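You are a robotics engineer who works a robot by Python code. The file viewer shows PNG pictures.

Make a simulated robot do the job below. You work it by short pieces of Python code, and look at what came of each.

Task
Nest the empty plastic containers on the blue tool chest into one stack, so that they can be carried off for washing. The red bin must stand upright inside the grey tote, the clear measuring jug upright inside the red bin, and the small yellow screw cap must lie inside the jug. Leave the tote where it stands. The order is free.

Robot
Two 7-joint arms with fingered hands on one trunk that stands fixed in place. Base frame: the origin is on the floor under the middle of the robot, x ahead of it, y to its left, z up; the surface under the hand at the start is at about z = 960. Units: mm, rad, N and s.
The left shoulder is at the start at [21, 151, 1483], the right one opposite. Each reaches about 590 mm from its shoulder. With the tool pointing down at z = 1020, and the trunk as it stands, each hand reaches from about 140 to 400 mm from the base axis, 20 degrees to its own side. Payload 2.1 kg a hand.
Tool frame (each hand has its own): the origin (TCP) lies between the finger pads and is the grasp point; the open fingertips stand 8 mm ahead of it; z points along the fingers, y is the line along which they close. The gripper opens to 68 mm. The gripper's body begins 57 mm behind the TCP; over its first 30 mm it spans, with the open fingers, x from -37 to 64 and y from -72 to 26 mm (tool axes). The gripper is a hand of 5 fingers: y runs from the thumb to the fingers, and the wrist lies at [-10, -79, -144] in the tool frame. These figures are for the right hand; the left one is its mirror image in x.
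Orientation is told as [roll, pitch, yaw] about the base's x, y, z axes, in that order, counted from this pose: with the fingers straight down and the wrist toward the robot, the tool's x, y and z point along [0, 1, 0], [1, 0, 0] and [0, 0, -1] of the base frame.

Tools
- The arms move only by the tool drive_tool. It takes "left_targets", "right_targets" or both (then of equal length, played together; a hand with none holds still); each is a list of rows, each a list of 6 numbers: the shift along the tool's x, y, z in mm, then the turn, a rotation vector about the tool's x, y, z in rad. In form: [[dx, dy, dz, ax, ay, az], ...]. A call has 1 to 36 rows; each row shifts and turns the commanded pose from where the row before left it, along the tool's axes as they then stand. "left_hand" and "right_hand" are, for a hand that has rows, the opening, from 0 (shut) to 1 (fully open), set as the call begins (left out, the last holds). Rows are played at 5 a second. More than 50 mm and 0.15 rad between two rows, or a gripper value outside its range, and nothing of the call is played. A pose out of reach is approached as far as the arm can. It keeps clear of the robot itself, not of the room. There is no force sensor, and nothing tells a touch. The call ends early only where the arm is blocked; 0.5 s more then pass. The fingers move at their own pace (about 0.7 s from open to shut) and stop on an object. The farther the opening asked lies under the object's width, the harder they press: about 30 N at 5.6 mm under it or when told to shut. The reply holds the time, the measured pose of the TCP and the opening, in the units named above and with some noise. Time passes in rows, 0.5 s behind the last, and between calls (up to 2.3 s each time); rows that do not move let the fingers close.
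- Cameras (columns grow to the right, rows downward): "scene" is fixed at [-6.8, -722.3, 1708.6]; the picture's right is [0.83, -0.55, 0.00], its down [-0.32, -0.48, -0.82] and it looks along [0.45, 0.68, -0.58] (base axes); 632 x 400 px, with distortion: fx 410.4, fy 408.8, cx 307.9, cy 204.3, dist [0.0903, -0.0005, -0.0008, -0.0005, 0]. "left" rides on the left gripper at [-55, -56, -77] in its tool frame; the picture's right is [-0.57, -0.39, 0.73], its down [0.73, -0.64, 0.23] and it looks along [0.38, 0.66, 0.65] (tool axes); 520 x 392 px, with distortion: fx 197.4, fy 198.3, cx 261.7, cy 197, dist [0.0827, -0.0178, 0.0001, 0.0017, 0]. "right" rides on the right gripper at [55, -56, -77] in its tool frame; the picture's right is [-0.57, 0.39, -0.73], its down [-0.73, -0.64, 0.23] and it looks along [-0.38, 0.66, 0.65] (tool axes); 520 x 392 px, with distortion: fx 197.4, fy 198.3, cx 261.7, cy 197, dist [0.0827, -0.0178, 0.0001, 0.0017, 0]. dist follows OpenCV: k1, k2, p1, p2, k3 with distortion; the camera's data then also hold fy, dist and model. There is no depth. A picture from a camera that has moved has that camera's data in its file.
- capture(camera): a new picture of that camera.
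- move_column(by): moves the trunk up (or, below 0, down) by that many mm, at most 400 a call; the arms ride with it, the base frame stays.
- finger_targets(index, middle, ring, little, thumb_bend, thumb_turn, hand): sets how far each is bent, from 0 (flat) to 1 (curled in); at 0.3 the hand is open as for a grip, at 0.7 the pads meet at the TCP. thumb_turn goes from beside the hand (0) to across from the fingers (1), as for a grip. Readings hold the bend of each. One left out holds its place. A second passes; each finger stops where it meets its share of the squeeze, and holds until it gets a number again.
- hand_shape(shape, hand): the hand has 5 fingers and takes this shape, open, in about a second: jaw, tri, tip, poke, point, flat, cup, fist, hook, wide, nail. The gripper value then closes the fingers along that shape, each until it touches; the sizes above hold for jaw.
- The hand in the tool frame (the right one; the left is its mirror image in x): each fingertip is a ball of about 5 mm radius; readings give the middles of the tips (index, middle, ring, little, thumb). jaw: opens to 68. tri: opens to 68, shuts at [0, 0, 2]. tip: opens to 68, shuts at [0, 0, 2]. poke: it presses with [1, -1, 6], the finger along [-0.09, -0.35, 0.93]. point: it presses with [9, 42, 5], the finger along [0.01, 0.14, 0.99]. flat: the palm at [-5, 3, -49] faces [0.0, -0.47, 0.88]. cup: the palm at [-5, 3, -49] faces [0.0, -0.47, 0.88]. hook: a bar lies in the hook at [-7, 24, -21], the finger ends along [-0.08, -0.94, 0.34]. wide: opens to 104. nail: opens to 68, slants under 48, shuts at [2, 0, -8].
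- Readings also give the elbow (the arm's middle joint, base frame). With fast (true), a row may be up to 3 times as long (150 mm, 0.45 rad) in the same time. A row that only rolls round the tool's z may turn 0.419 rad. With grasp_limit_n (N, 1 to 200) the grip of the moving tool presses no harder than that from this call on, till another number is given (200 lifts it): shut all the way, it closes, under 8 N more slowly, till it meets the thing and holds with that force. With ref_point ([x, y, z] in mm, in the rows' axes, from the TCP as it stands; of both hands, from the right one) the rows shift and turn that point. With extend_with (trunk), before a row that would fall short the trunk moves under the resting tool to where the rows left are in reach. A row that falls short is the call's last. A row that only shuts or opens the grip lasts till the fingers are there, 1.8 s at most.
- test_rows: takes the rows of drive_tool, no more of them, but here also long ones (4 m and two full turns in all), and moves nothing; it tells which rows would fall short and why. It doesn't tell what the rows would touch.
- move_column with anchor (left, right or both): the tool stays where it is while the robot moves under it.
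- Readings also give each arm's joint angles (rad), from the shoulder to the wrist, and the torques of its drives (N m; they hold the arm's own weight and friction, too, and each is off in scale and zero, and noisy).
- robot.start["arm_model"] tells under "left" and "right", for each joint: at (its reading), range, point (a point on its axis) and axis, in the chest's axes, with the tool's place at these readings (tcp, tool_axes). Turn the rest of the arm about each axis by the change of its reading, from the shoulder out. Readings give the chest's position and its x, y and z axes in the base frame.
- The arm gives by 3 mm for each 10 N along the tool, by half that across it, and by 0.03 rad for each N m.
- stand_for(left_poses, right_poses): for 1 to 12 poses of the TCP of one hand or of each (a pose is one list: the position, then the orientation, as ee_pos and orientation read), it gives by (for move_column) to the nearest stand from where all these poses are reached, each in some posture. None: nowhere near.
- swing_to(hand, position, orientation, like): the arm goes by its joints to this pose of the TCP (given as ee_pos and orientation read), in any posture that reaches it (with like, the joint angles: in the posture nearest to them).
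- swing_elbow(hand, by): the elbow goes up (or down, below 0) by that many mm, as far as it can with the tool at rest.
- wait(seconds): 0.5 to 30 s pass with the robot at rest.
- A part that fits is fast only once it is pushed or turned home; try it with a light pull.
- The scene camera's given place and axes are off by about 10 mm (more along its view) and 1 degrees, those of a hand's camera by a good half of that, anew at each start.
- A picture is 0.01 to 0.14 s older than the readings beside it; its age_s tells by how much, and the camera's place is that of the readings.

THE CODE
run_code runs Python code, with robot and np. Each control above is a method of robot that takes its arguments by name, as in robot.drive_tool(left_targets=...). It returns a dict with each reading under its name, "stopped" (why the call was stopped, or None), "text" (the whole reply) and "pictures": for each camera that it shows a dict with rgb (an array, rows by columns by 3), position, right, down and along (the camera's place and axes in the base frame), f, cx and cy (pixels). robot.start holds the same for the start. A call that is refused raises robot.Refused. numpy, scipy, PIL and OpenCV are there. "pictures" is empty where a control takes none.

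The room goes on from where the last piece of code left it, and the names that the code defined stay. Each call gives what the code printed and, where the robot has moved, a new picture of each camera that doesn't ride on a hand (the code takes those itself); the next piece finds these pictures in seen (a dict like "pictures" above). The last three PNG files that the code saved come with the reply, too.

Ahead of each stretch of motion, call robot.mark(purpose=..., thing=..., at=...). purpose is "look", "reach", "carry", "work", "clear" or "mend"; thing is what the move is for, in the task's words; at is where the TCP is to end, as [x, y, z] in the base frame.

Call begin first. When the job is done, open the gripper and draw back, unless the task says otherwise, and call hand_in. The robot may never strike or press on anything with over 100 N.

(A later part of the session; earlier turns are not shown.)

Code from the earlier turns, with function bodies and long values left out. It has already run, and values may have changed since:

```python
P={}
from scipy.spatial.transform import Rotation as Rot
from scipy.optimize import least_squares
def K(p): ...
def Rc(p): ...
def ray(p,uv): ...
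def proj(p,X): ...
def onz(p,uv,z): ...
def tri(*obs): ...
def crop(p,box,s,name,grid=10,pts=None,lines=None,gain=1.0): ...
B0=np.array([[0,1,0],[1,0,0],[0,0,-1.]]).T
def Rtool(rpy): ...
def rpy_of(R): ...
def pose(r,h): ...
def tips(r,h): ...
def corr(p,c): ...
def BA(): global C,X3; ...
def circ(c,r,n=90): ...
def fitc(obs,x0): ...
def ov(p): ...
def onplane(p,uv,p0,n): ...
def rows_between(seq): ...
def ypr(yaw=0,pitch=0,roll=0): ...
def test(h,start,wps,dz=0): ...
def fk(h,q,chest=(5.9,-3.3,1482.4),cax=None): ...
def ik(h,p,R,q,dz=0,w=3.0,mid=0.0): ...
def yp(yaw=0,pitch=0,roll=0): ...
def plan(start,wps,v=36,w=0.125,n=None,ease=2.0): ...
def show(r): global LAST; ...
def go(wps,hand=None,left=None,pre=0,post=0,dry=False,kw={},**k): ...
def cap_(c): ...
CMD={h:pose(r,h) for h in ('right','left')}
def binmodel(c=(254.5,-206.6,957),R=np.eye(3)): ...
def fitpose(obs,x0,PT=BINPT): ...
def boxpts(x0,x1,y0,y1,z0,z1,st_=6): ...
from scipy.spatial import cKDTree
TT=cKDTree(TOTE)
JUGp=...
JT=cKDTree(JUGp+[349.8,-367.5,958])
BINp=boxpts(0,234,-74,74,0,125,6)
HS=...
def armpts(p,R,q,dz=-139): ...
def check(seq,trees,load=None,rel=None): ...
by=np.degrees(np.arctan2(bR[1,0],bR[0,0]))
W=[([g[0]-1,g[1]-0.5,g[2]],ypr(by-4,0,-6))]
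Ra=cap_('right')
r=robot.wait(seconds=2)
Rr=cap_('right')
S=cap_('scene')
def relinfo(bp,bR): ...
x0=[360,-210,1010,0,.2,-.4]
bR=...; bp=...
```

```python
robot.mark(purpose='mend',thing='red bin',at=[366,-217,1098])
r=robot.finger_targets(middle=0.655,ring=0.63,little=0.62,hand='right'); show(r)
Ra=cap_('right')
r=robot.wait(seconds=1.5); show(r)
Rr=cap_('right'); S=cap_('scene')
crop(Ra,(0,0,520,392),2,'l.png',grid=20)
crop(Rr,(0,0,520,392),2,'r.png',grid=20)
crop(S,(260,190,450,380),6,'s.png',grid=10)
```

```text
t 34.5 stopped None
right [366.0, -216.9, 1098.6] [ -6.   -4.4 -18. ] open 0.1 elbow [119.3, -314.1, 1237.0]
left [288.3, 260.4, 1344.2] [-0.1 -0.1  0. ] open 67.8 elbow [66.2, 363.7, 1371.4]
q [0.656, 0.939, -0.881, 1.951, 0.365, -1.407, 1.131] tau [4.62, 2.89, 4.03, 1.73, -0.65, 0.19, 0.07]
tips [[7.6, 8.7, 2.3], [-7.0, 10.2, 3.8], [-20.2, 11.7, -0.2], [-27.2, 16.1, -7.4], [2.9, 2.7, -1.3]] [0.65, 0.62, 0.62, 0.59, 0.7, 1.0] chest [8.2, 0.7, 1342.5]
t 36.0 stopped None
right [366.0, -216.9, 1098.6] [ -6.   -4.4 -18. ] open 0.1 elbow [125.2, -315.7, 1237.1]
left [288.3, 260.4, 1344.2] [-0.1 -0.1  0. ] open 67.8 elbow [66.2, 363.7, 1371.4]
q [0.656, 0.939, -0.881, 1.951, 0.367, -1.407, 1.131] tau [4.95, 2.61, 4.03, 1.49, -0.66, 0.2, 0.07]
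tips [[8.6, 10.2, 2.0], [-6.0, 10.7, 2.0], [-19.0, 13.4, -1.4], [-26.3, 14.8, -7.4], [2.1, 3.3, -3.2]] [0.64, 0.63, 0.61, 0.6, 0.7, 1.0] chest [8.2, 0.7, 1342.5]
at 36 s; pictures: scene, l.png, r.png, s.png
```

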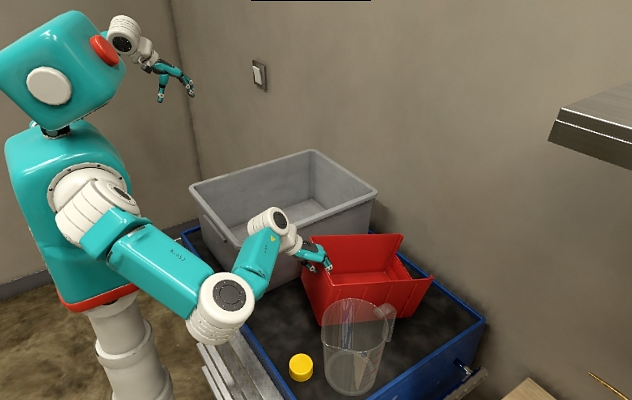

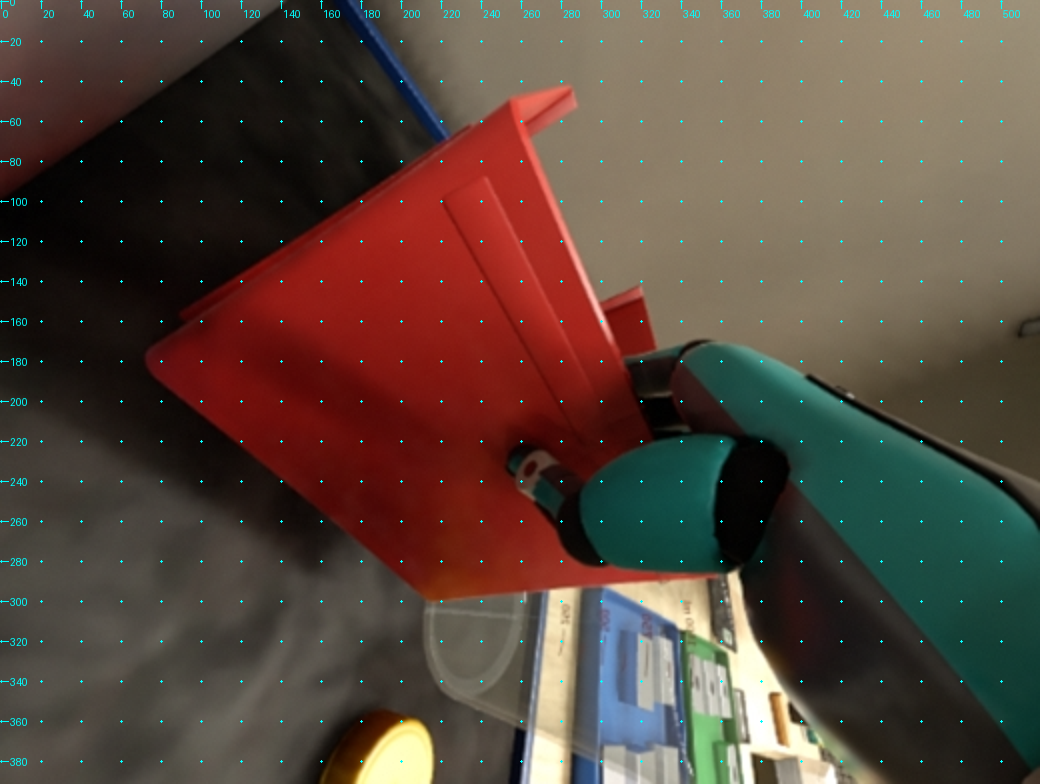

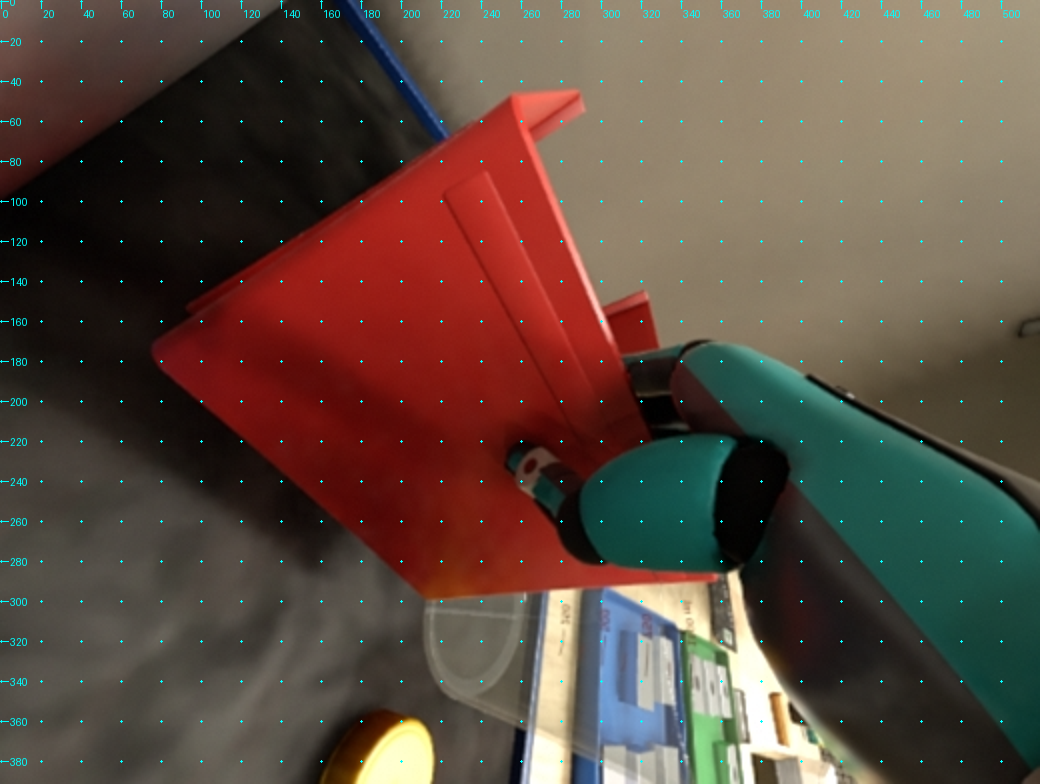

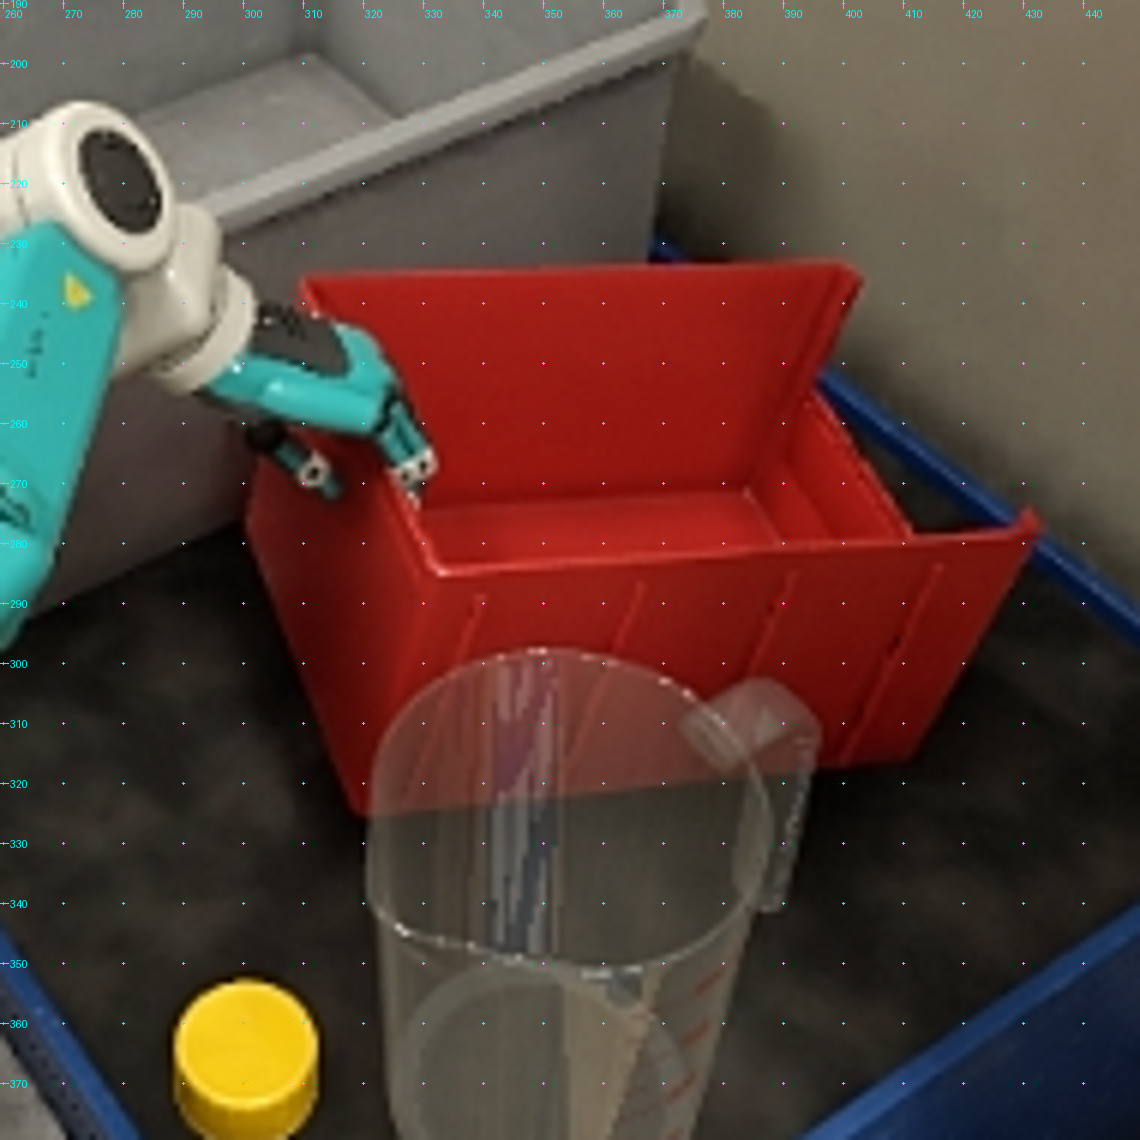

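```python
relinfo(*fitpose([(Ra,'NLt',(255,49)),(Ra,'NLb',(72,179)),(Ra,'NRb',(212,300)),(Ra,'FLt',(284,42)),(Ra,'FRt',(321,146))],x0))
relinfo(*fitpose([(Rr,'NLt',(256,46.5)),(Rr,'NLb',(75,175.5)),(Rr,'NRb',(212,299.5)),(Rr,'FLt',(288.5,44.5)),(Rr,'FRt',(324,149))],x0))
bp,bR=fitpose([(S,'NLt',(309.7,236)),(S,'NRt',(332.5,285.3)),(S,'FLt',(400.5,233.5)),(S,'FRt',(433,277.5)),(S,'NRb',(318.5,325)),(S,'FLf',(384.5,271.5)),(Rr,'NLt',(256,46.5)),(Rr,'NLb',(75,175.5)),(Rr,'NRb',(212,299.5)),(Rr,'FLt',(288.5,44.5)),(Rr,'FRt',(324,149))],x0)
relp,relR=relinfo(bp,bR)
```

```text
pos [ 356.3 -210.6 1013.9] rpy [  1.6  12.3 -15.6] res [ 0.   0.2 -1.  -0.3  5.8 -0.7 -0.2  0.4  0.6  0.3]
corners [[377.0, -139.0, 1016.0], [336.0, -282.0, 1012.0], [597.0, -201.0, 966.0], [556.0, -343.0, 962.0]]
rel rpy [ 8.  16.3  4.2] level hand [ -7.1 -16.7  -2. ] TCP in bin [-7.3 -1.2 85.2]
pos [ 357.7 -210.  1013.7] rpy [  1.5  11.5 -17. ] res [ 0.   0.4 -0.9 -0.9  4.9 -0.1 -0.2  0.5  0.6 -0.3]
corners [[380.0, -139.0, 1016.0], [336.0, -281.0, 1012.0], [599.0, -206.0, 969.0], [555.0, -348.0, 965.0]]
rel rpy [ 7.9 15.7  2.7] level hand [ -7.4 -15.9  -0.6] TCP in bin [-7.1 -1.9 85.2]
pos [ 357.4 -209.4 1013.4] rpy [  1.8  11.5 -17.1] res [ 0.9 -1.5  0.5 -3.   0.4 -1.   0.6 -1.6  0.5 -0.6 -0.6 -0.6 -0.2  0.9
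 -2.  -1.2  3.8  0.3 -0.1  1.1  0.3  0.3]
corners [[380.0, -139.0, 1016.0], [335.0, -280.0, 1011.0], [599.0, -206.0, 969.0], [554.0, -347.0, 964.0]]
rel rpy [ 8.1 15.7  2.6] level hand [ -7.7 -15.9  -0.4] TCP in bin [-6.8 -2.  85.7]
at 36 s; pictures: none, as the robot has not moved
```

```python
W1=[([364,-214,1170],ypr(-10,-9,-11)),([362,-205,1250],ypr(-4,-11,-12)),([364,-140,1288],ypr(0,-11,-12)),([369,-20,1286],ypr(3,-11,-12)),([371,28,1240],ypr(3,-11,-11)),([371,30,1130],ypr(3,-11,-9))]
W2=[([372,30,1072],ypr(3,-10,-8)),([374,30,1049],ypr(3,-1,-7))]
check(plan(CMD['right'],W1+W2,v=32),{'tote':TT,'jug':JT},BINp,(relp,relR))
go(W1+W2,v=32,dry=True)
```

```text
0 [ 368. -217. 1098.] | tote: hand 22 arm 80 load 42 | jug: hand 75 arm 139 load 18  elbow [ 125. -312. 1235.] err 0
1 [ 367. -217. 1106.] | tote: hand 26 arm 85 load 40 | jug: hand 81 arm 144 load 18  elbow [ 125. -314. 1238.] err 0
2 [ 366. -216. 1130.] | tote: hand 40 arm 101 load 37 | jug: hand 100 arm 157 load 19  elbow [ 127. -318. 1247.] err 0
3 [ 364. -215. 1161.] | tote: hand 65 arm 125 load 35 | jug: hand 128 arm 171 load 19  elbow [ 130. -323. 1258.] err 0
4 [ 363. -213. 1193.] | tote: hand 93 arm 152 load 34 | jug: hand 157 arm 181 load 20  elbow [ 133. -326. 1269.] err 0
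5 [ 362. -210. 1224.] | tote: hand 122 arm 179 load 33 | jug: hand 187 arm 188 load 44  elbow [ 139. -326. 1280.] err 0
6 [ 362. -203. 1255.] | tote: hand 150 arm 200 load 35 | jug: hand 218 arm 190 load 75  elbow [ 149. -322. 1290.] err 0
7 [ 363. -179. 1275.] | tote: hand 169 arm 203 load 28 | jug: hand 247 arm 187 load 104  elbow [ 170. -306. 1296.] err 0
8 [ 364. -150. 1287.] | tote: hand 181 arm 196 load 36 | jug: hand 271 arm 187 load 131  elbow [ 191. -285. 1301.] err 0
9 [ 365. -118. 1288.] | tote: hand 184 arm 182 load 40 | jug: hand 289 arm 189 load 153  elbow [ 207. -262. 1303.] err 0
10 [ 366.  -86. 1288.] | tote: hand 184 arm 169 load 42 | jug: hand 308 arm 194 load 178  elbow [ 220. -237. 1305.] err 0
11 [ 367.  -55. 1287.] | tote: hand 183 arm 159 load 44 | jug: hand 329 arm 206 load 204  elbow [ 230. -212. 1310.] err 0
12 [ 369.  -23. 1286.] | tote: hand 183 arm 150 load 46 | jug: hand 352 arm 220 load 231  elbow [ 237. -186. 1315.] err 0
13 [ 370.    5. 1274.] | tote: hand 171 arm 139 load 43 | jug: hand 366 arm 229 load 253  elbow [ 239. -163. 1312.] err 0
14 [ 371.   25. 1250.] | tote: hand 148 arm 124 load 29 | jug: hand 368 arm 229 load 265  elbow [ 237. -149. 1300.] err 0
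15 [ 371.   29. 1219.] | tote: hand 119 arm 109 load 26 | jug: hand 354 arm 217 load 264  elbow [ 233. -151. 1283.] err 0
16 [ 371.   30. 1187.] | tote: hand 89 arm 93 load 23 | jug: hand 340 arm 205 load 263  elbow [ 228. -155. 1267.] err 0
17 [ 371.   30. 1155.] | tote: hand 61 arm 78 load 20 | jug: hand 329 arm 196 load 266  elbow [ 221. -158. 1252.] err 0
18 [ 371.   30. 1124.] | tote: hand 35 arm 61 load 18 | jug: hand 319 arm 190 load 268  elbow [ 214. -159. 1238.] err 0
19 [ 371.   30. 1092.] | tote: hand 22 arm 37 load 17 | jug: hand 312 arm 187 load 269  elbow [ 207. -158. 1226.] err 0
20 [ 373.   30. 1062.] | tote: hand 9 arm 13 load 15 | jug: hand 308 arm 188 load 269  elbow [ 201. -154. 1217.] err 0
21 [ 374.   30. 1051.] | tote: hand 16 arm 15 load 14 | jug: hand 308 arm 192 load 270  elbow [ 202. -149. 1218.] err 0
22 [ 374.   30. 1049.] | tote: hand 19 arm 16 load 15 | jug: hand 307 arm 194 load 271  elbow [ 203. -147. 1219.] err 0
22 rows; every row is in reach
right fingertips at the last pose, as now bent (base frame): [[384.0, 40.0, 1046.0], [385.0, 25.0, 1048.0], [388.0, 13.0, 1052.0], [390.0, 7.0, 1060.0], [377.0, 34.0, 1052.0]]
at 36 s; pictures: scene
```

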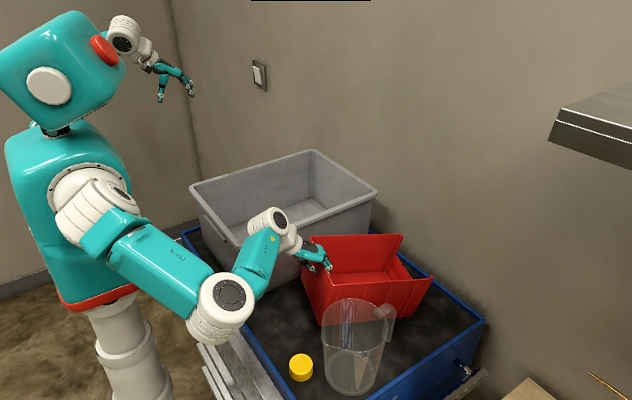

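```python
robot.mark(purpose='carry',thing='red bin',at=[374,30,1049])
W1=[([364,-214,1170],ypr(-10,-9,-11)),([362,-205,1250],ypr(-4,-11,-12)),([364,-140,1288],ypr(0,-11,-12)),([367,-20,1286],ypr(3,-11,-12)),([368,28,1240],ypr(3,-11,-11)),([369,30,1112],ypr(3,-10,-9))]
go(W1,v=30,ease=3)
Rr=cap_('right'); S=cap_('scene')
p,R=pose(LAST,'right'); bp2,bR2=p+R@relp,R@relR
crop(Rr,(0,0,520,392),2,'r.png',grid=20,lines=[proj(Rr,l) for l in binmodel(bp2,bR2)])
crop(S,(170,110,400,310),5,'s.png',grid=10,lines=[proj(S,l) for l in binmodel(bp2,bR2)[:1]])
```

```text
t 40.9 stopped None
right [367.7, 30.9, 1112.5] [-9.3 -9.5  2.9] open 0.1 elbow [231.9, -160.5, 1281.6]
left [287.8, 260.9, 1345.2] [-0.2 -0.1  0. ] open 67.8 elbow [69.1, 362.6, 1371.3]
q [1.318, 0.161, -1.719, 1.681, 0.461, -1.552, 1.548] tau [6.06, -1.34, 3.91, 0.37, -0.78, -0.16, 0.05]
tips [[8.6, 10.2, 2.0], [-9.5, 9.4, 4.0], [-20.9, 9.7, -1.2], [-27.2, 13.3, -8.7], [1.4, 3.3, -2.3]] [0.64, 0.63, 0.64, 0.62, 0.7, 1.0] chest [9.9, 2.9, 1342.7]
at 41 s; pictures: scene, r.png, s.png
```

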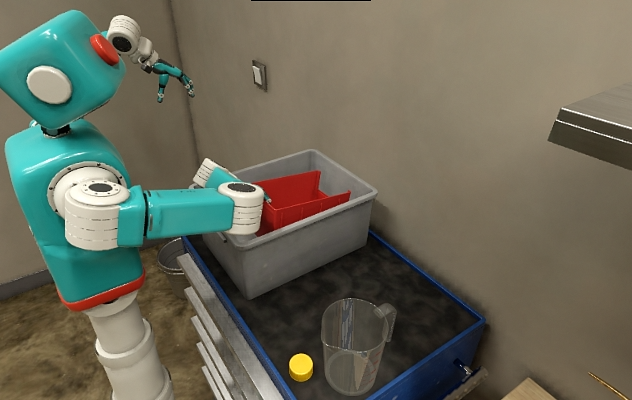

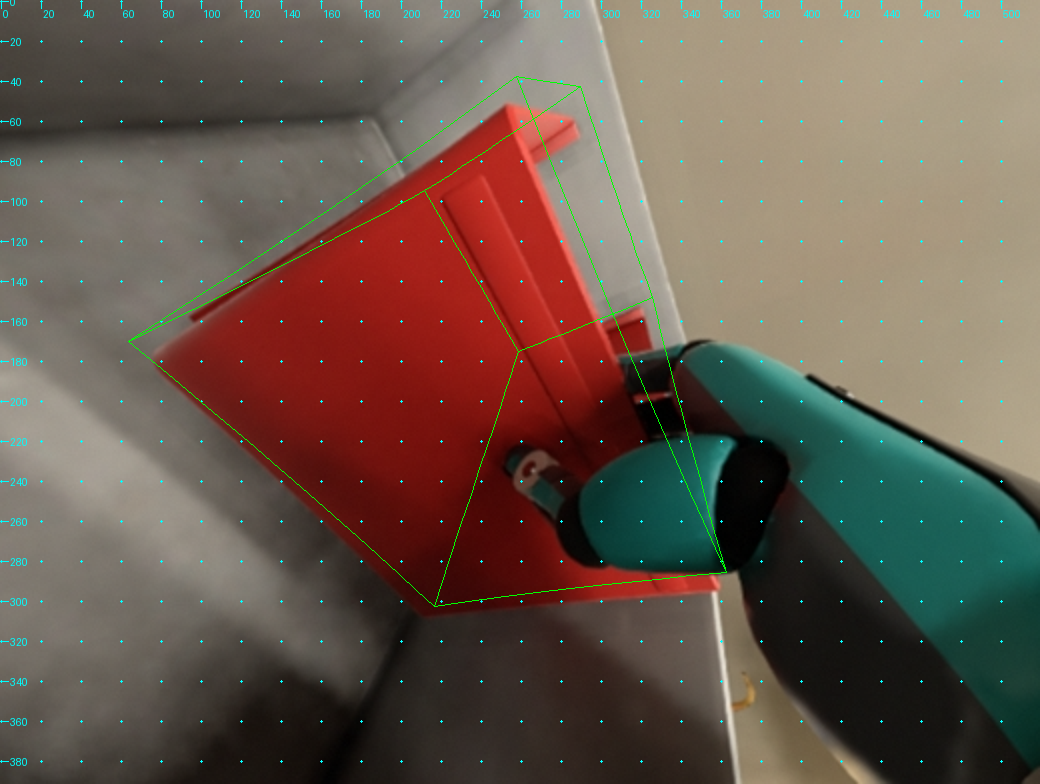

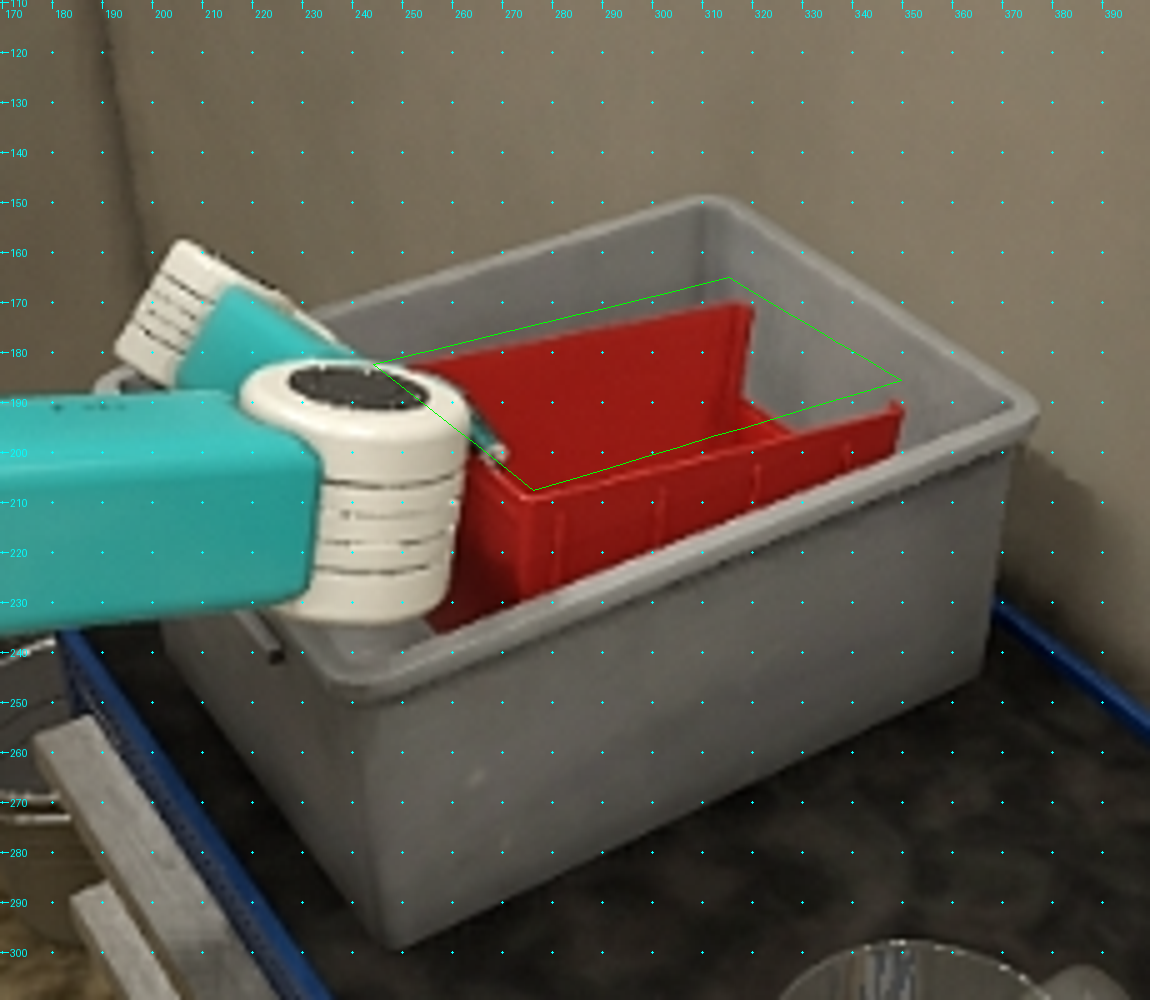

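```python
bp,bR=fitpose([(S,'NRt',(275,209)),(S,'FLt',(317.5,170)),(S,'FRt',(350,192)),(Rr,'NLt',(253,51)),(Rr,'NLb',(76,178)),(Rr,'NRb',(211,308)),(Rr,'NRt',(358,294)),(Rr,'FLt',(285,60)),(Rr,'FRt',(321,155))],[365,30,1025,0,.1,0])
relp,relR=relinfo(bp,bR)
def wristcyl(q,r):
    _,_,pts,axs=fk('right',q,r['chest position'],r['chest axes']); a=axs[5]; u=np.cross(a,[0,0,1.]);u/=np.linalg.norm(u);v=np.cross(a,u)
    return [np.array([pts[5]+a*h+28*(np.cos(t)*u+np.sin(t)*v) for t in np.linspace(0,2*np.pi,25)]) for h in (-42,0,42)],pts,axs
q=np.array(LAST['right_joint angles']); cy,pts,axs=wristcyl(q,LAST); print(pts[5],axs[5].round(2)*100)
crop(S,(170,130,300,260),8,'s.png',grid=10,lines=[proj(S,c) for c in cy])
W2=[([372,30,1080],ypr(4,-7,-8)),([374,30,1049],ypr(4,0,-6))]
for p,R in plan(CMD['right'],W2,v=14,w=.05):
    q,pts,e=armpts(p,R,q); cy,_,_=wristcyl(q,LAST); print(p.round(),TT.query(np.concatenate(cy))[0].min().round(),pts[3].round(),[(R@(relR@np.array(c)+relp)+p).round().tolist() for c in [(0,74,0),(0,-74,0),(234,74,0),(234,-74,0)]])
```

```text
pos [ 360.2   28.7 1023.6] rpy [-2.2  8.1  0.2] res [ 0.2  0.1  0.3  0.1  0.3 -0.8 -0.1  0.9 -4.6 -1.1  1.2  0.5  0.3 -3.8
  0.5 -0.2  0.6  3.1]
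corners [[360.0, 103.0, 1021.0], [361.0, -45.0, 1026.0], [591.0, 103.0, 988.0], [592.0, -45.0, 993.0]]
rel rpy [ 7.2 17.8  0.1] level hand [ -7.5 -17.7   2.1] TCP in bin [-5.1 -1.1 89.1]
[ 262.1   42.  1241.8] [68. 11. 72.]
[ 369.   30. 1112.] 45.0 [ 232. -159. 1281.] [[361.0, 102.0, 1021.0], [363.0, -46.0, 1025.0], [593.0, 104.0, 990.0], [595.0, -44.0, 994.0]]
[ 369.   30. 1109.] 42.0 [ 232. -159. 1280.] [[361.0, 102.0, 1017.0], [363.0, -46.0, 1022.0], [593.0, 105.0, 986.0], [595.0, -43.0, 990.0]]
[ 370.   30. 1098.] 33.0 [ 230. -158. 1275.] [[361.0, 103.0, 1007.0], [364.0, -45.0, 1011.0], [592.0, 107.0, 972.0], [595.0, -41.0, 976.0]]
[ 372.   30. 1084.] 23.0 [ 228. -157. 1269.] [[359.0, 103.0, 994.0], [363.0, -45.0, 997.0], [589.0, 109.0, 953.0], [594.0, -38.0, 956.0]]
[ 373.   30. 1071.] 15.0 [ 226. -155. 1264.] [[356.0, 104.0, 982.0], [361.0, -44.0, 983.0], [585.0, 111.0, 932.0], [590.0, -37.0, 933.0]]
[ 373.   30. 1059.] 13.0 [ 225. -153. 1259.] [[353.0, 105.0, 971.0], [358.0, -43.0, 971.0], [579.0, 113.0, 911.0], [584.0, -35.0, 910.0]]
[ 374.   30. 1051.] 14.0 [ 224. -151. 1257.] [[350.0, 105.0, 965.0], [355.0, -43.0, 964.0], [574.0, 114.0, 897.0], [579.0, -34.0, 895.0]]
[ 374.   30. 1049.] 15.0 [ 223. -150. 1256.] [[349.0, 106.0, 964.0], [354.0, -42.0, 962.0], [572.0, 114.0, 892.0], [577.0, -34.0, 890.0]]
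at 41 s; pictures: s.png
```

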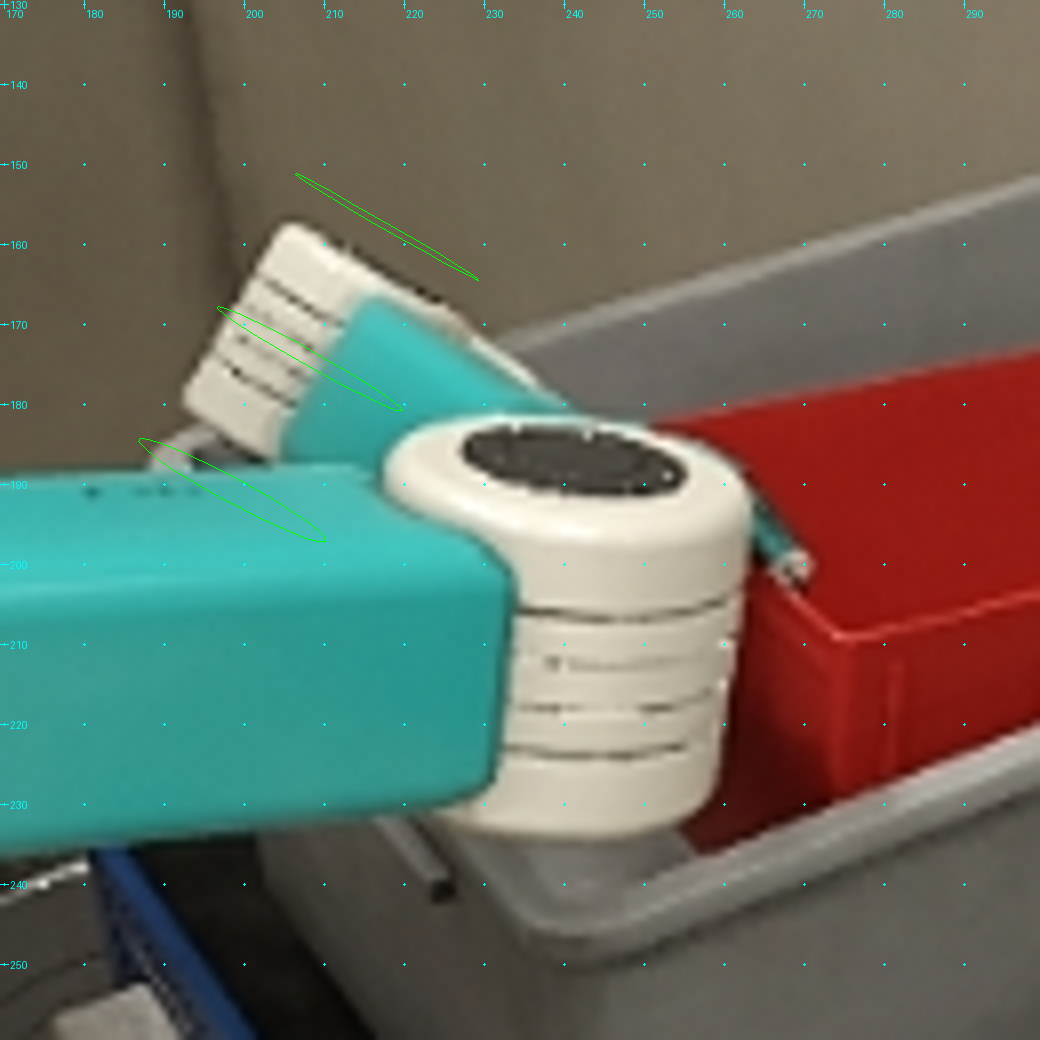

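```python
go([([369,30,1082],ypr(3,-8,-8)),([368,30,1050],ypr(3,-2,-7))],v=14,w=.05)
Rr=cap_('right'); S=cap_('scene')
crop(Rr,(0,0,520,392),2,'r.png',grid=20)
crop(S,(170,110,400,310),5,'s.png',grid=10)
```

```text
t 42.8 stopped None
right [366.5, 31.5, 1051.9] [-7.  -2.5  3. ] open 0.1 elbow [223.9, -156.0, 1252.6]
left [287.3, 261.2, 1345.2] [-0.2 -0.1  0. ] open 67.8 elbow [69.1, 362.6, 1371.3]
q [1.178, 0.126, -1.735, 1.449, 0.459, -1.339, 1.496] tau [3.5, -0.51, 2.05, 0.05, 0.26, 0.02, 0.07]
tips [[10.3, 12.4, 3.4], [-10.8, 11.5, 5.3], [-20.2, 10.9, 0.4], [-26.8, 12.2, -8.2], [2.0, 3.7, -3.4]] [0.6, 0.6, 0.62, 0.64, 0.71, 1.0] chest [6.8, 2.4, 1343.1]
at 43 s; pictures: scene, r.png, s.png
```

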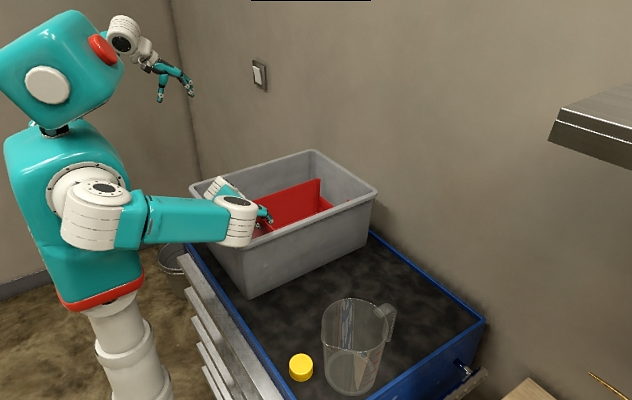

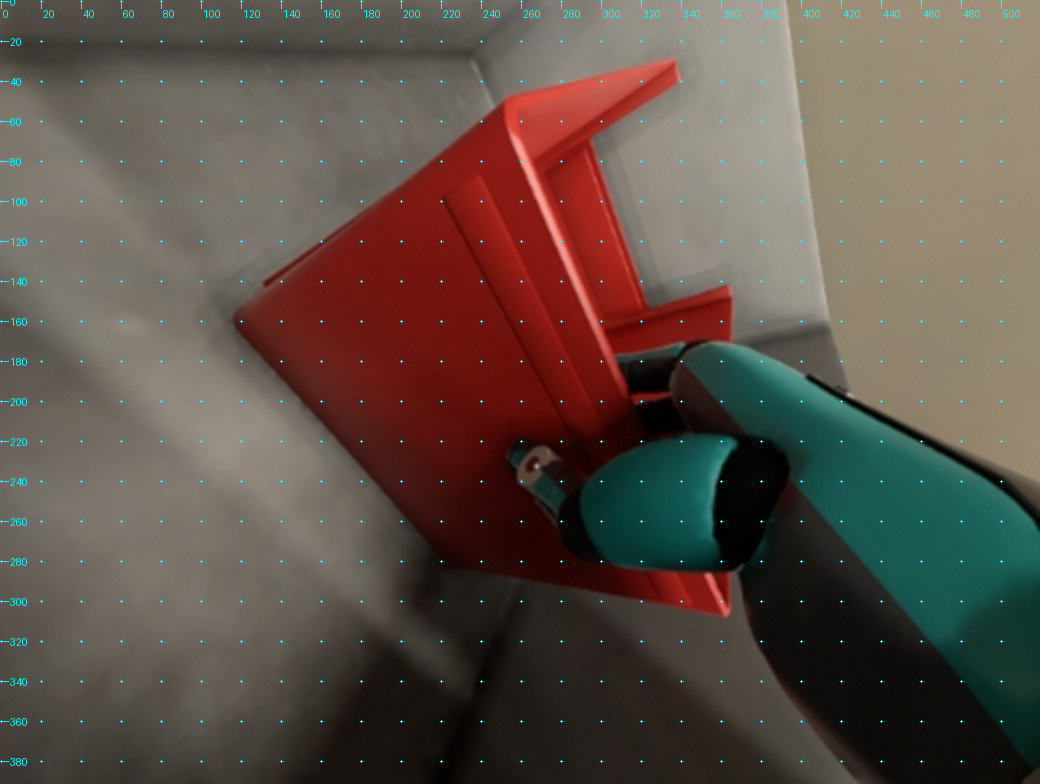

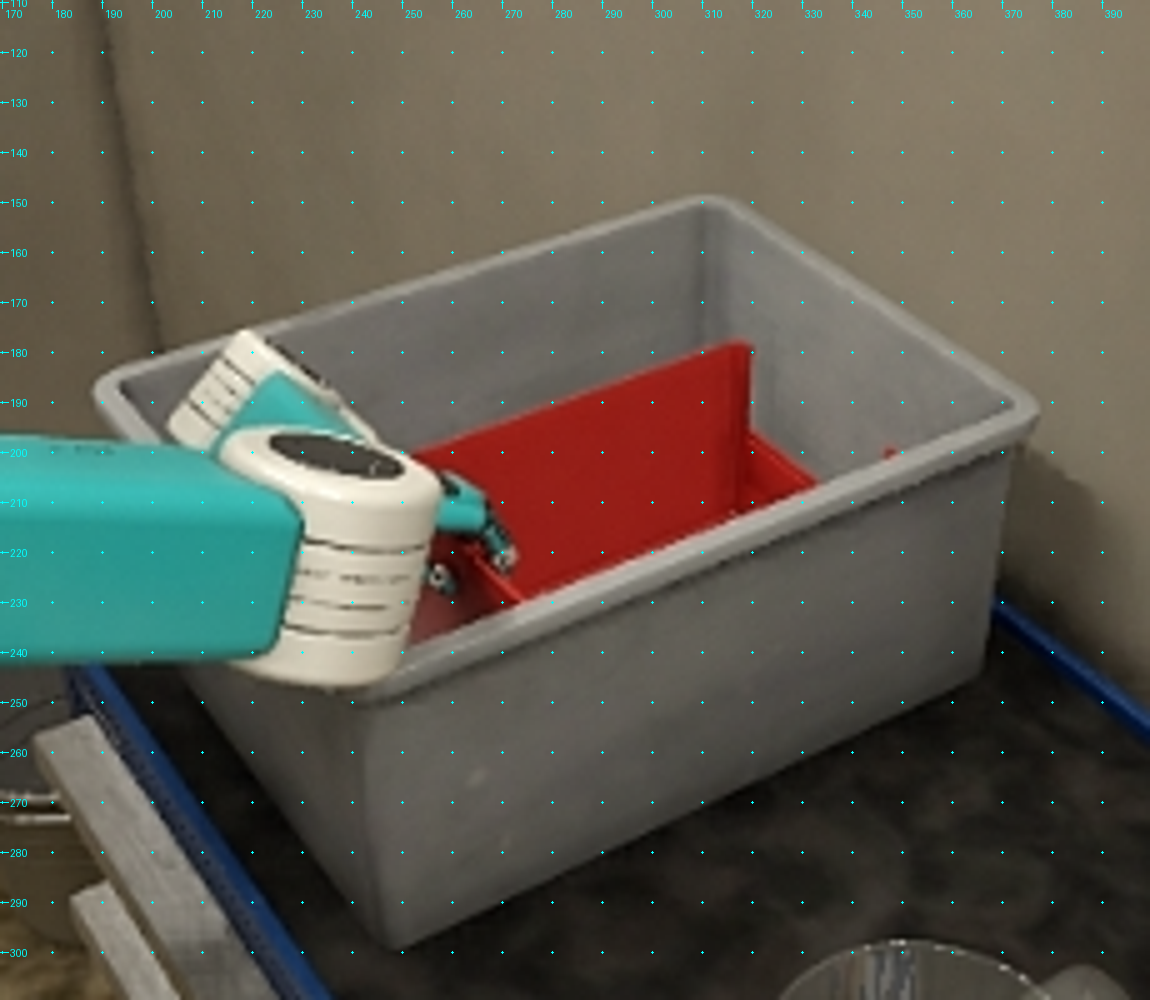

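```python
bp,bR=fitpose([(S,'FLt',(317.5,178)),(Rr,'NLt',(254,48)),(Rr,'NLb',(116,159)),(Rr,'NRb',(224,281)),(Rr,'NRt',(363,307)),(Rr,'FLt',(336,29)),(Rr,'FRt',(364,143))],[365,30,962,0,0,0])
relinfo(bp,bR); BINPOSE=(bp,bR)
rimS=[(S,u) for u in [(349,297.8),(335,301.7),(325,310.5),(360,299),(372,304.5),(385,319),(387.5,329),(383,341),(372,349),(358,351.6),(345,349)]]
s=least_squares(lambda x:[np.linalg.norm(onz(p,uv,1103.8)[:2]-x)-58.6 for p,uv in rimS],[350,-367]); print('jug now',s.x,s.fun); JC=s.x
def handS(op):
    t=op/2+5; o=[]
    for x,dz in [(4,0),(-7,0),(-18,-3),(-28,-12)]:
        k=(t-5)/33.5
        tip=np.array([x,t,3+dz]);dip=np.array([x,10+24.6*k,-7+dz]);pip=np.array([x,17+12*k,-23+dz*.7]);mcp=np.array([x*1.05,19,-48+dz*.4])
        for a,b,r0,r1 in [(tip,dip,5.5,7),(dip,pip,7,7.5),(pip,mcp,7.5,9)]:
            for u in (0,.5,1): o.append((*(a+(b-a)*u),r0+(r1-r0)*u))
    k=(t-5)/34
    ch=[((0,-t,1),6),((0,-9-25*k,-12),8),((0,-16-13*k,-34),9),((0,-20-3*k,-50),13),((0,-20,-62),14)]
    for (a,r0),(b,r1) in zip(ch[:-1],ch[1:]):
        for u in (0,.5,1): o.append((*(np.array(a)+(np.array(b)-a)*u),r0+(r1-r0)*u))
    for x in (-26,-12,3):
        for y,z in [(8,-58),(-8,-66),(-22,-74)]: o.append((x,y,z,13))
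    o+=[(-10,-34,-84,24),(-10,-46,-100,30),(-10,-62,-121,33),(-10,-79,-144,40),(55,-58,-78,17),(35,-52,-88,12),(20,-48,-92,12)]
    return np.array(o,float)
def jugclear(p,R,Hs,c=None):
    c=JC if c is None else c
    X=Hs[:,:3]@R.T+p; rr=np.linalg.norm(X[:,:2]-c,axis=1); z=X[:,2]
    Rw=48+10.2*(np.minimum(z,1104)-958)/146
    d=np.where(z<1104,np.abs(Rw-rr)-1.5,np.hypot(Rw-rr,z-1104)-1.5); return d-Hs[:,3]
Hs=handS(56)
from scipy.optimize import minimize
for pit,rol in [(0,0),(10,0),(15,8),(20,10),(22,15),(25,20)]:
    R=ypr(-45,pit,rol); best=None
    for z in range(1070,990,-2):
        f=lambda x:-min(jugclear(np.r_[JC+x,zz],R,Hs).min() for zz in (z,z+15,z+30))
        s=minimize(f,[0.,0.],method='Nelder-Mead',options=dict(initial_simplex=[[0,0],[6,0],[0,6]]))
        if -s.fun<7: break
        best=(z,s.x,-s.fun)
    print(pit,rol,best)
```

```text
pos [375.6  32.3 964.6] rpy [-0.   0.2  0.4] res [ 0.4 -1.1 -0.1  0.6 -3.5 -2.3  1.2  1.6  0.3 -5.5  0.  -0.1  0.8  3.9]
corners [[375.0, 106.0, 965.0], [376.0, -42.0, 965.0], [609.0, 108.0, 964.0], [610.0, -40.0, 964.0]]
rel rpy [ 6.8  3.  -2.2] level hand [-7.  -2.7  2.6] TCP in bin [-9.5 -0.8 87.3]
jug now [ 348.5 -369.4] [ 1.1  0.2  0.2  0.6 -1.  -0.8  0.6  0.8  0.6  0.4 -0.5]
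0 0 (1040, array([9.9, 5.7]), np.float64(7.5607417308901645))
10 0 (1028, array([11.8, 13.7]), np.float64(7.266347531375345))
15 8 (1030, array([11.7, 13.8]), np.float64(7.8843566417469475))
20 10 (1028, array([12.1, 15. ]), np.float64(7.56440114054967))
22 15 (1032, array([13.6, 16.5]), np.float64(7.016148284686281))
25 20 (1046, array([14.6, 18.3]), np.float64(7.061973006338306))
at 43 s; pictures: none, as the robot has not moved
```

```python
HS[0]=((-10,-79,-144),38); HS[1]=((-10,-62,-121),33); HS[2]=((-10,-46,-100),30)
JT=cKDTree(JUGp+[JC[0],JC[1],958])
HS0=list(HS); HS=HS0+[((4,39,3),6),((-18,39,0),6),((-28,37,-12),6),((0,-39,1),6),((4,29,-23),8)]
Wa=[([374,30,1110],ypr(2,0,-4)),([368,12,1185],ypr(-5,0,0))]
Wb=[([330,-125,1198],ypr(-35)),([278,-245,1135],ypr(-72)),([267,-300,1040],ypr(-85))]
check(plan(CMD['right'],Wa+Wb+[([270.5,-312.6,1000],ypr(-85)),([271,-312.6,971],ypr(-85))],v=38),{'tote':TT,'jug':JT})
go(Wa+Wb,v=38,dry=True)
```

```text
0 [ 368.   30. 1050.] | tote: hand 17 arm 14 | jug: hand 309 arm 202  elbow [ 222. -150. 1252.] err 0
1 [ 370.   30. 1059.] | tote: hand 25 arm 24 | jug: hand 309 arm 203  elbow [ 224. -153. 1257.] err 0
2 [ 373.   30. 1088.] | tote: hand 37 arm 55 | jug: hand 311 arm 206  elbow [ 229. -159. 1271.] err 0
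3 [ 374.   29. 1125.] | tote: hand 61 arm 92 | jug: hand 314 arm 211  elbow [ 234. -168. 1288.] err 0
4 [ 372.   23. 1162.] | tote: hand 69 arm 123 | jug: hand 311 arm 216  elbow [ 236. -178. 1305.] err 0
5 [ 366.    5. 1187.] | tote: hand 75 arm 140 | jug: hand 296 arm 218  elbow [ 236. -192. 1316.] err 0
6 [ 357.  -27. 1193.] | tote: hand 61 arm 145 | jug: hand 263 arm 210  elbow [ 231. -214. 1317.] err 0
7 [ 348.  -62. 1196.] | tote: hand 50 arm 149 | jug: hand 228 arm 204  elbow [ 222. -239. 1317.] err 0
8 [ 339.  -96. 1197.] | tote: hand 49 arm 153 | jug: hand 196 arm 201  elbow [ 210. -262. 1317.] err 0
9 [ 329. -127. 1198.] | tote: hand 51 arm 156 | jug: hand 168 arm 200  elbow [ 197. -281. 1317.] err 0
10 [ 319. -152. 1195.] | tote: hand 51 arm 155 | jug: hand 144 arm 199  elbow [ 186. -295. 1316.] err 0
11 [ 309. -174. 1187.] | tote: hand 53 arm 149 | jug: hand 122 arm 199  elbow [ 173. -307. 1313.] err 0
12 [ 298. -196. 1175.] | tote: hand 59 arm 139 | jug: hand 100 arm 201  elbow [ 161. -319. 1311.] err 0
13 [ 288. -217. 1159.] | tote: hand 71 arm 126 | jug: hand 78 arm 200  elbow [ 146. -329. 1306.] err 0
14 [ 279. -241. 1139.] | tote: hand 79 arm 114 | jug: hand 51 arm 192  elbow [ 132. -337. 1303.] err 0
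15 [ 273. -265. 1111.] | tote: hand 83 arm 99 | jug: hand 27 arm 168  elbow [ 120. -343. 1298.] err 0
16 [ 269. -283. 1078.] | tote: hand 91 arm 86 | jug: hand 22 arm 135  elbow [ 115. -343. 1289.] err 0
17 [ 267. -299. 1044.] | tote: hand 85 arm 81 | jug: hand 20 arm 104  elbow [ 114. -340. 1279.] err 0
18 [ 270. -312. 1008.] | tote: hand 90 arm 85 | jug: hand 15 arm 75  elbow [ 117. -333. 1266.] err 0
19 [ 271. -313.  980.] | tote: hand 90 arm 86 | jug: hand 16 arm 65  elbow [ 123. -323. 1251.] err 0
20 [ 271. -313.  971.] | tote: hand 91 arm 86 | jug: hand 17 arm 64  elbow [ 125. -320. 1246.] err 0
18 rows; every row is in reach
right fingertips at the last pose, as now bent (base frame): [[277.0, -310.0, 1037.0], [256.0, -311.0, 1035.0], [247.0, -312.0, 1040.0], [240.0, -313.0, 1048.0], [269.0, -303.0, 1043.0]]
at 43 s; pictures: scene
```

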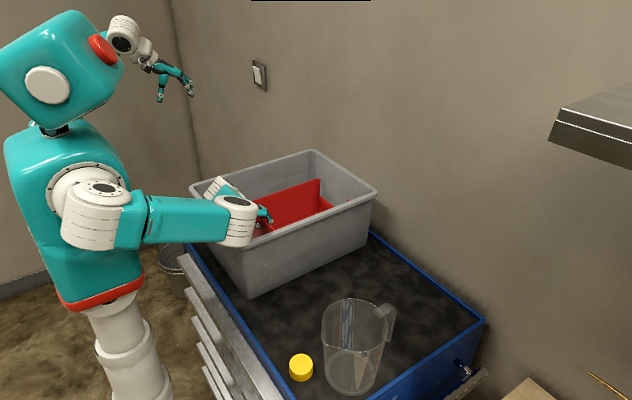

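```python
robot.mark(purpose='clear',thing='red bin',at=[373,28,1125])
go([([373,28,1125],ypr(1,0,-3))],hand=1.0,pre=3,v=30)
Rb=cap_('right'); RAWb=P['right']
robot.mark(purpose='reach',thing='yellow screw cap',at=[271,-313,971])
go([([366,5,1185],ypr(-7,0,0)),([330,-125,1196],ypr(-35)),([277,-240,1135],ypr(-72)),([267,-303,1025],ypr(-85))],v=40,w=0.135)
Rr=cap_('right'); S=cap_('scene')
crop(Rb,(0,0,520,392),2,'l.png',grid=20,lines=[proj(Rb,l) for l in binmodel(*BINPOSE)[:1]])
crop(Rr,(0,0,520,392),2,'r.png',grid=20,lines=[proj(Rr,circ([269.9,-312.6,980],23.4)),proj(Rr,circ([*JC,958],48.5)),proj(Rr,circ([*JC,1103.8],59))])
crop(S,(170,130,420,400),4,'s.png',grid=10,lines=[proj(S,l) for l in binmodel(*BINPOSE)[:1]])
```

```text
t 46.6 stopped None
right [371.9, 28.4, 1124.3] [-3.2  0.3  1.2] open 65.5 elbow [236.8, -170.1, 1286.2]
left [287.8, 260.9, 1345.3] [-0.2 -0.1  0. ] open 67.8 elbow [66.6, 366.3, 1372.0]
q [1.335, 0.213, -1.583, 1.632, 0.674, -1.475, 1.438] tau [5.51, -1.04, 3.29, 0.56, -0.11, -0.06, 0.03]
tips [[4.7, 35.9, 3.3], [-6.6, 39.5, 3.0], [-17.6, 39.0, -0.5], [-28.7, 37.7, -12.9], [0.2, -39.6, 1.3]] [0.32, 0.3, 0.3, 0.29, 0.33, 0.97] chest [7.9, 2.5, 1341.5]
t 50.8 stopped None
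right [265.0, -302.8, 1027.0] [  0.2   0.1 -85.1] open 65.5 elbow [129.1, -337.3, 1293.1]
left [286.8, 260.5, 1345.8] [-0.1 -0.1  0. ] open 67.8 elbow [63.7, 366.2, 1374.7]
q [1.197, 1.126, -1.918, 1.868, 0.716, -1.484, 2.541] tau [3.56, 0.91, 2.27, 0.48, -0.06, -0.18, -0.02]
tips [[4.7, 35.9, 3.3], [-6.6, 39.5, 3.0], [-17.6, 39.0, -0.5], [-28.7, 37.7, -12.9], [0.2, -39.6, 1.3]] [0.32, 0.3, 0.3, 0.29, 0.33, 0.97] chest [8.1, 0.2, 1345.2]
at 51 s; pictures: scene, l.png, r.png, s.png
```

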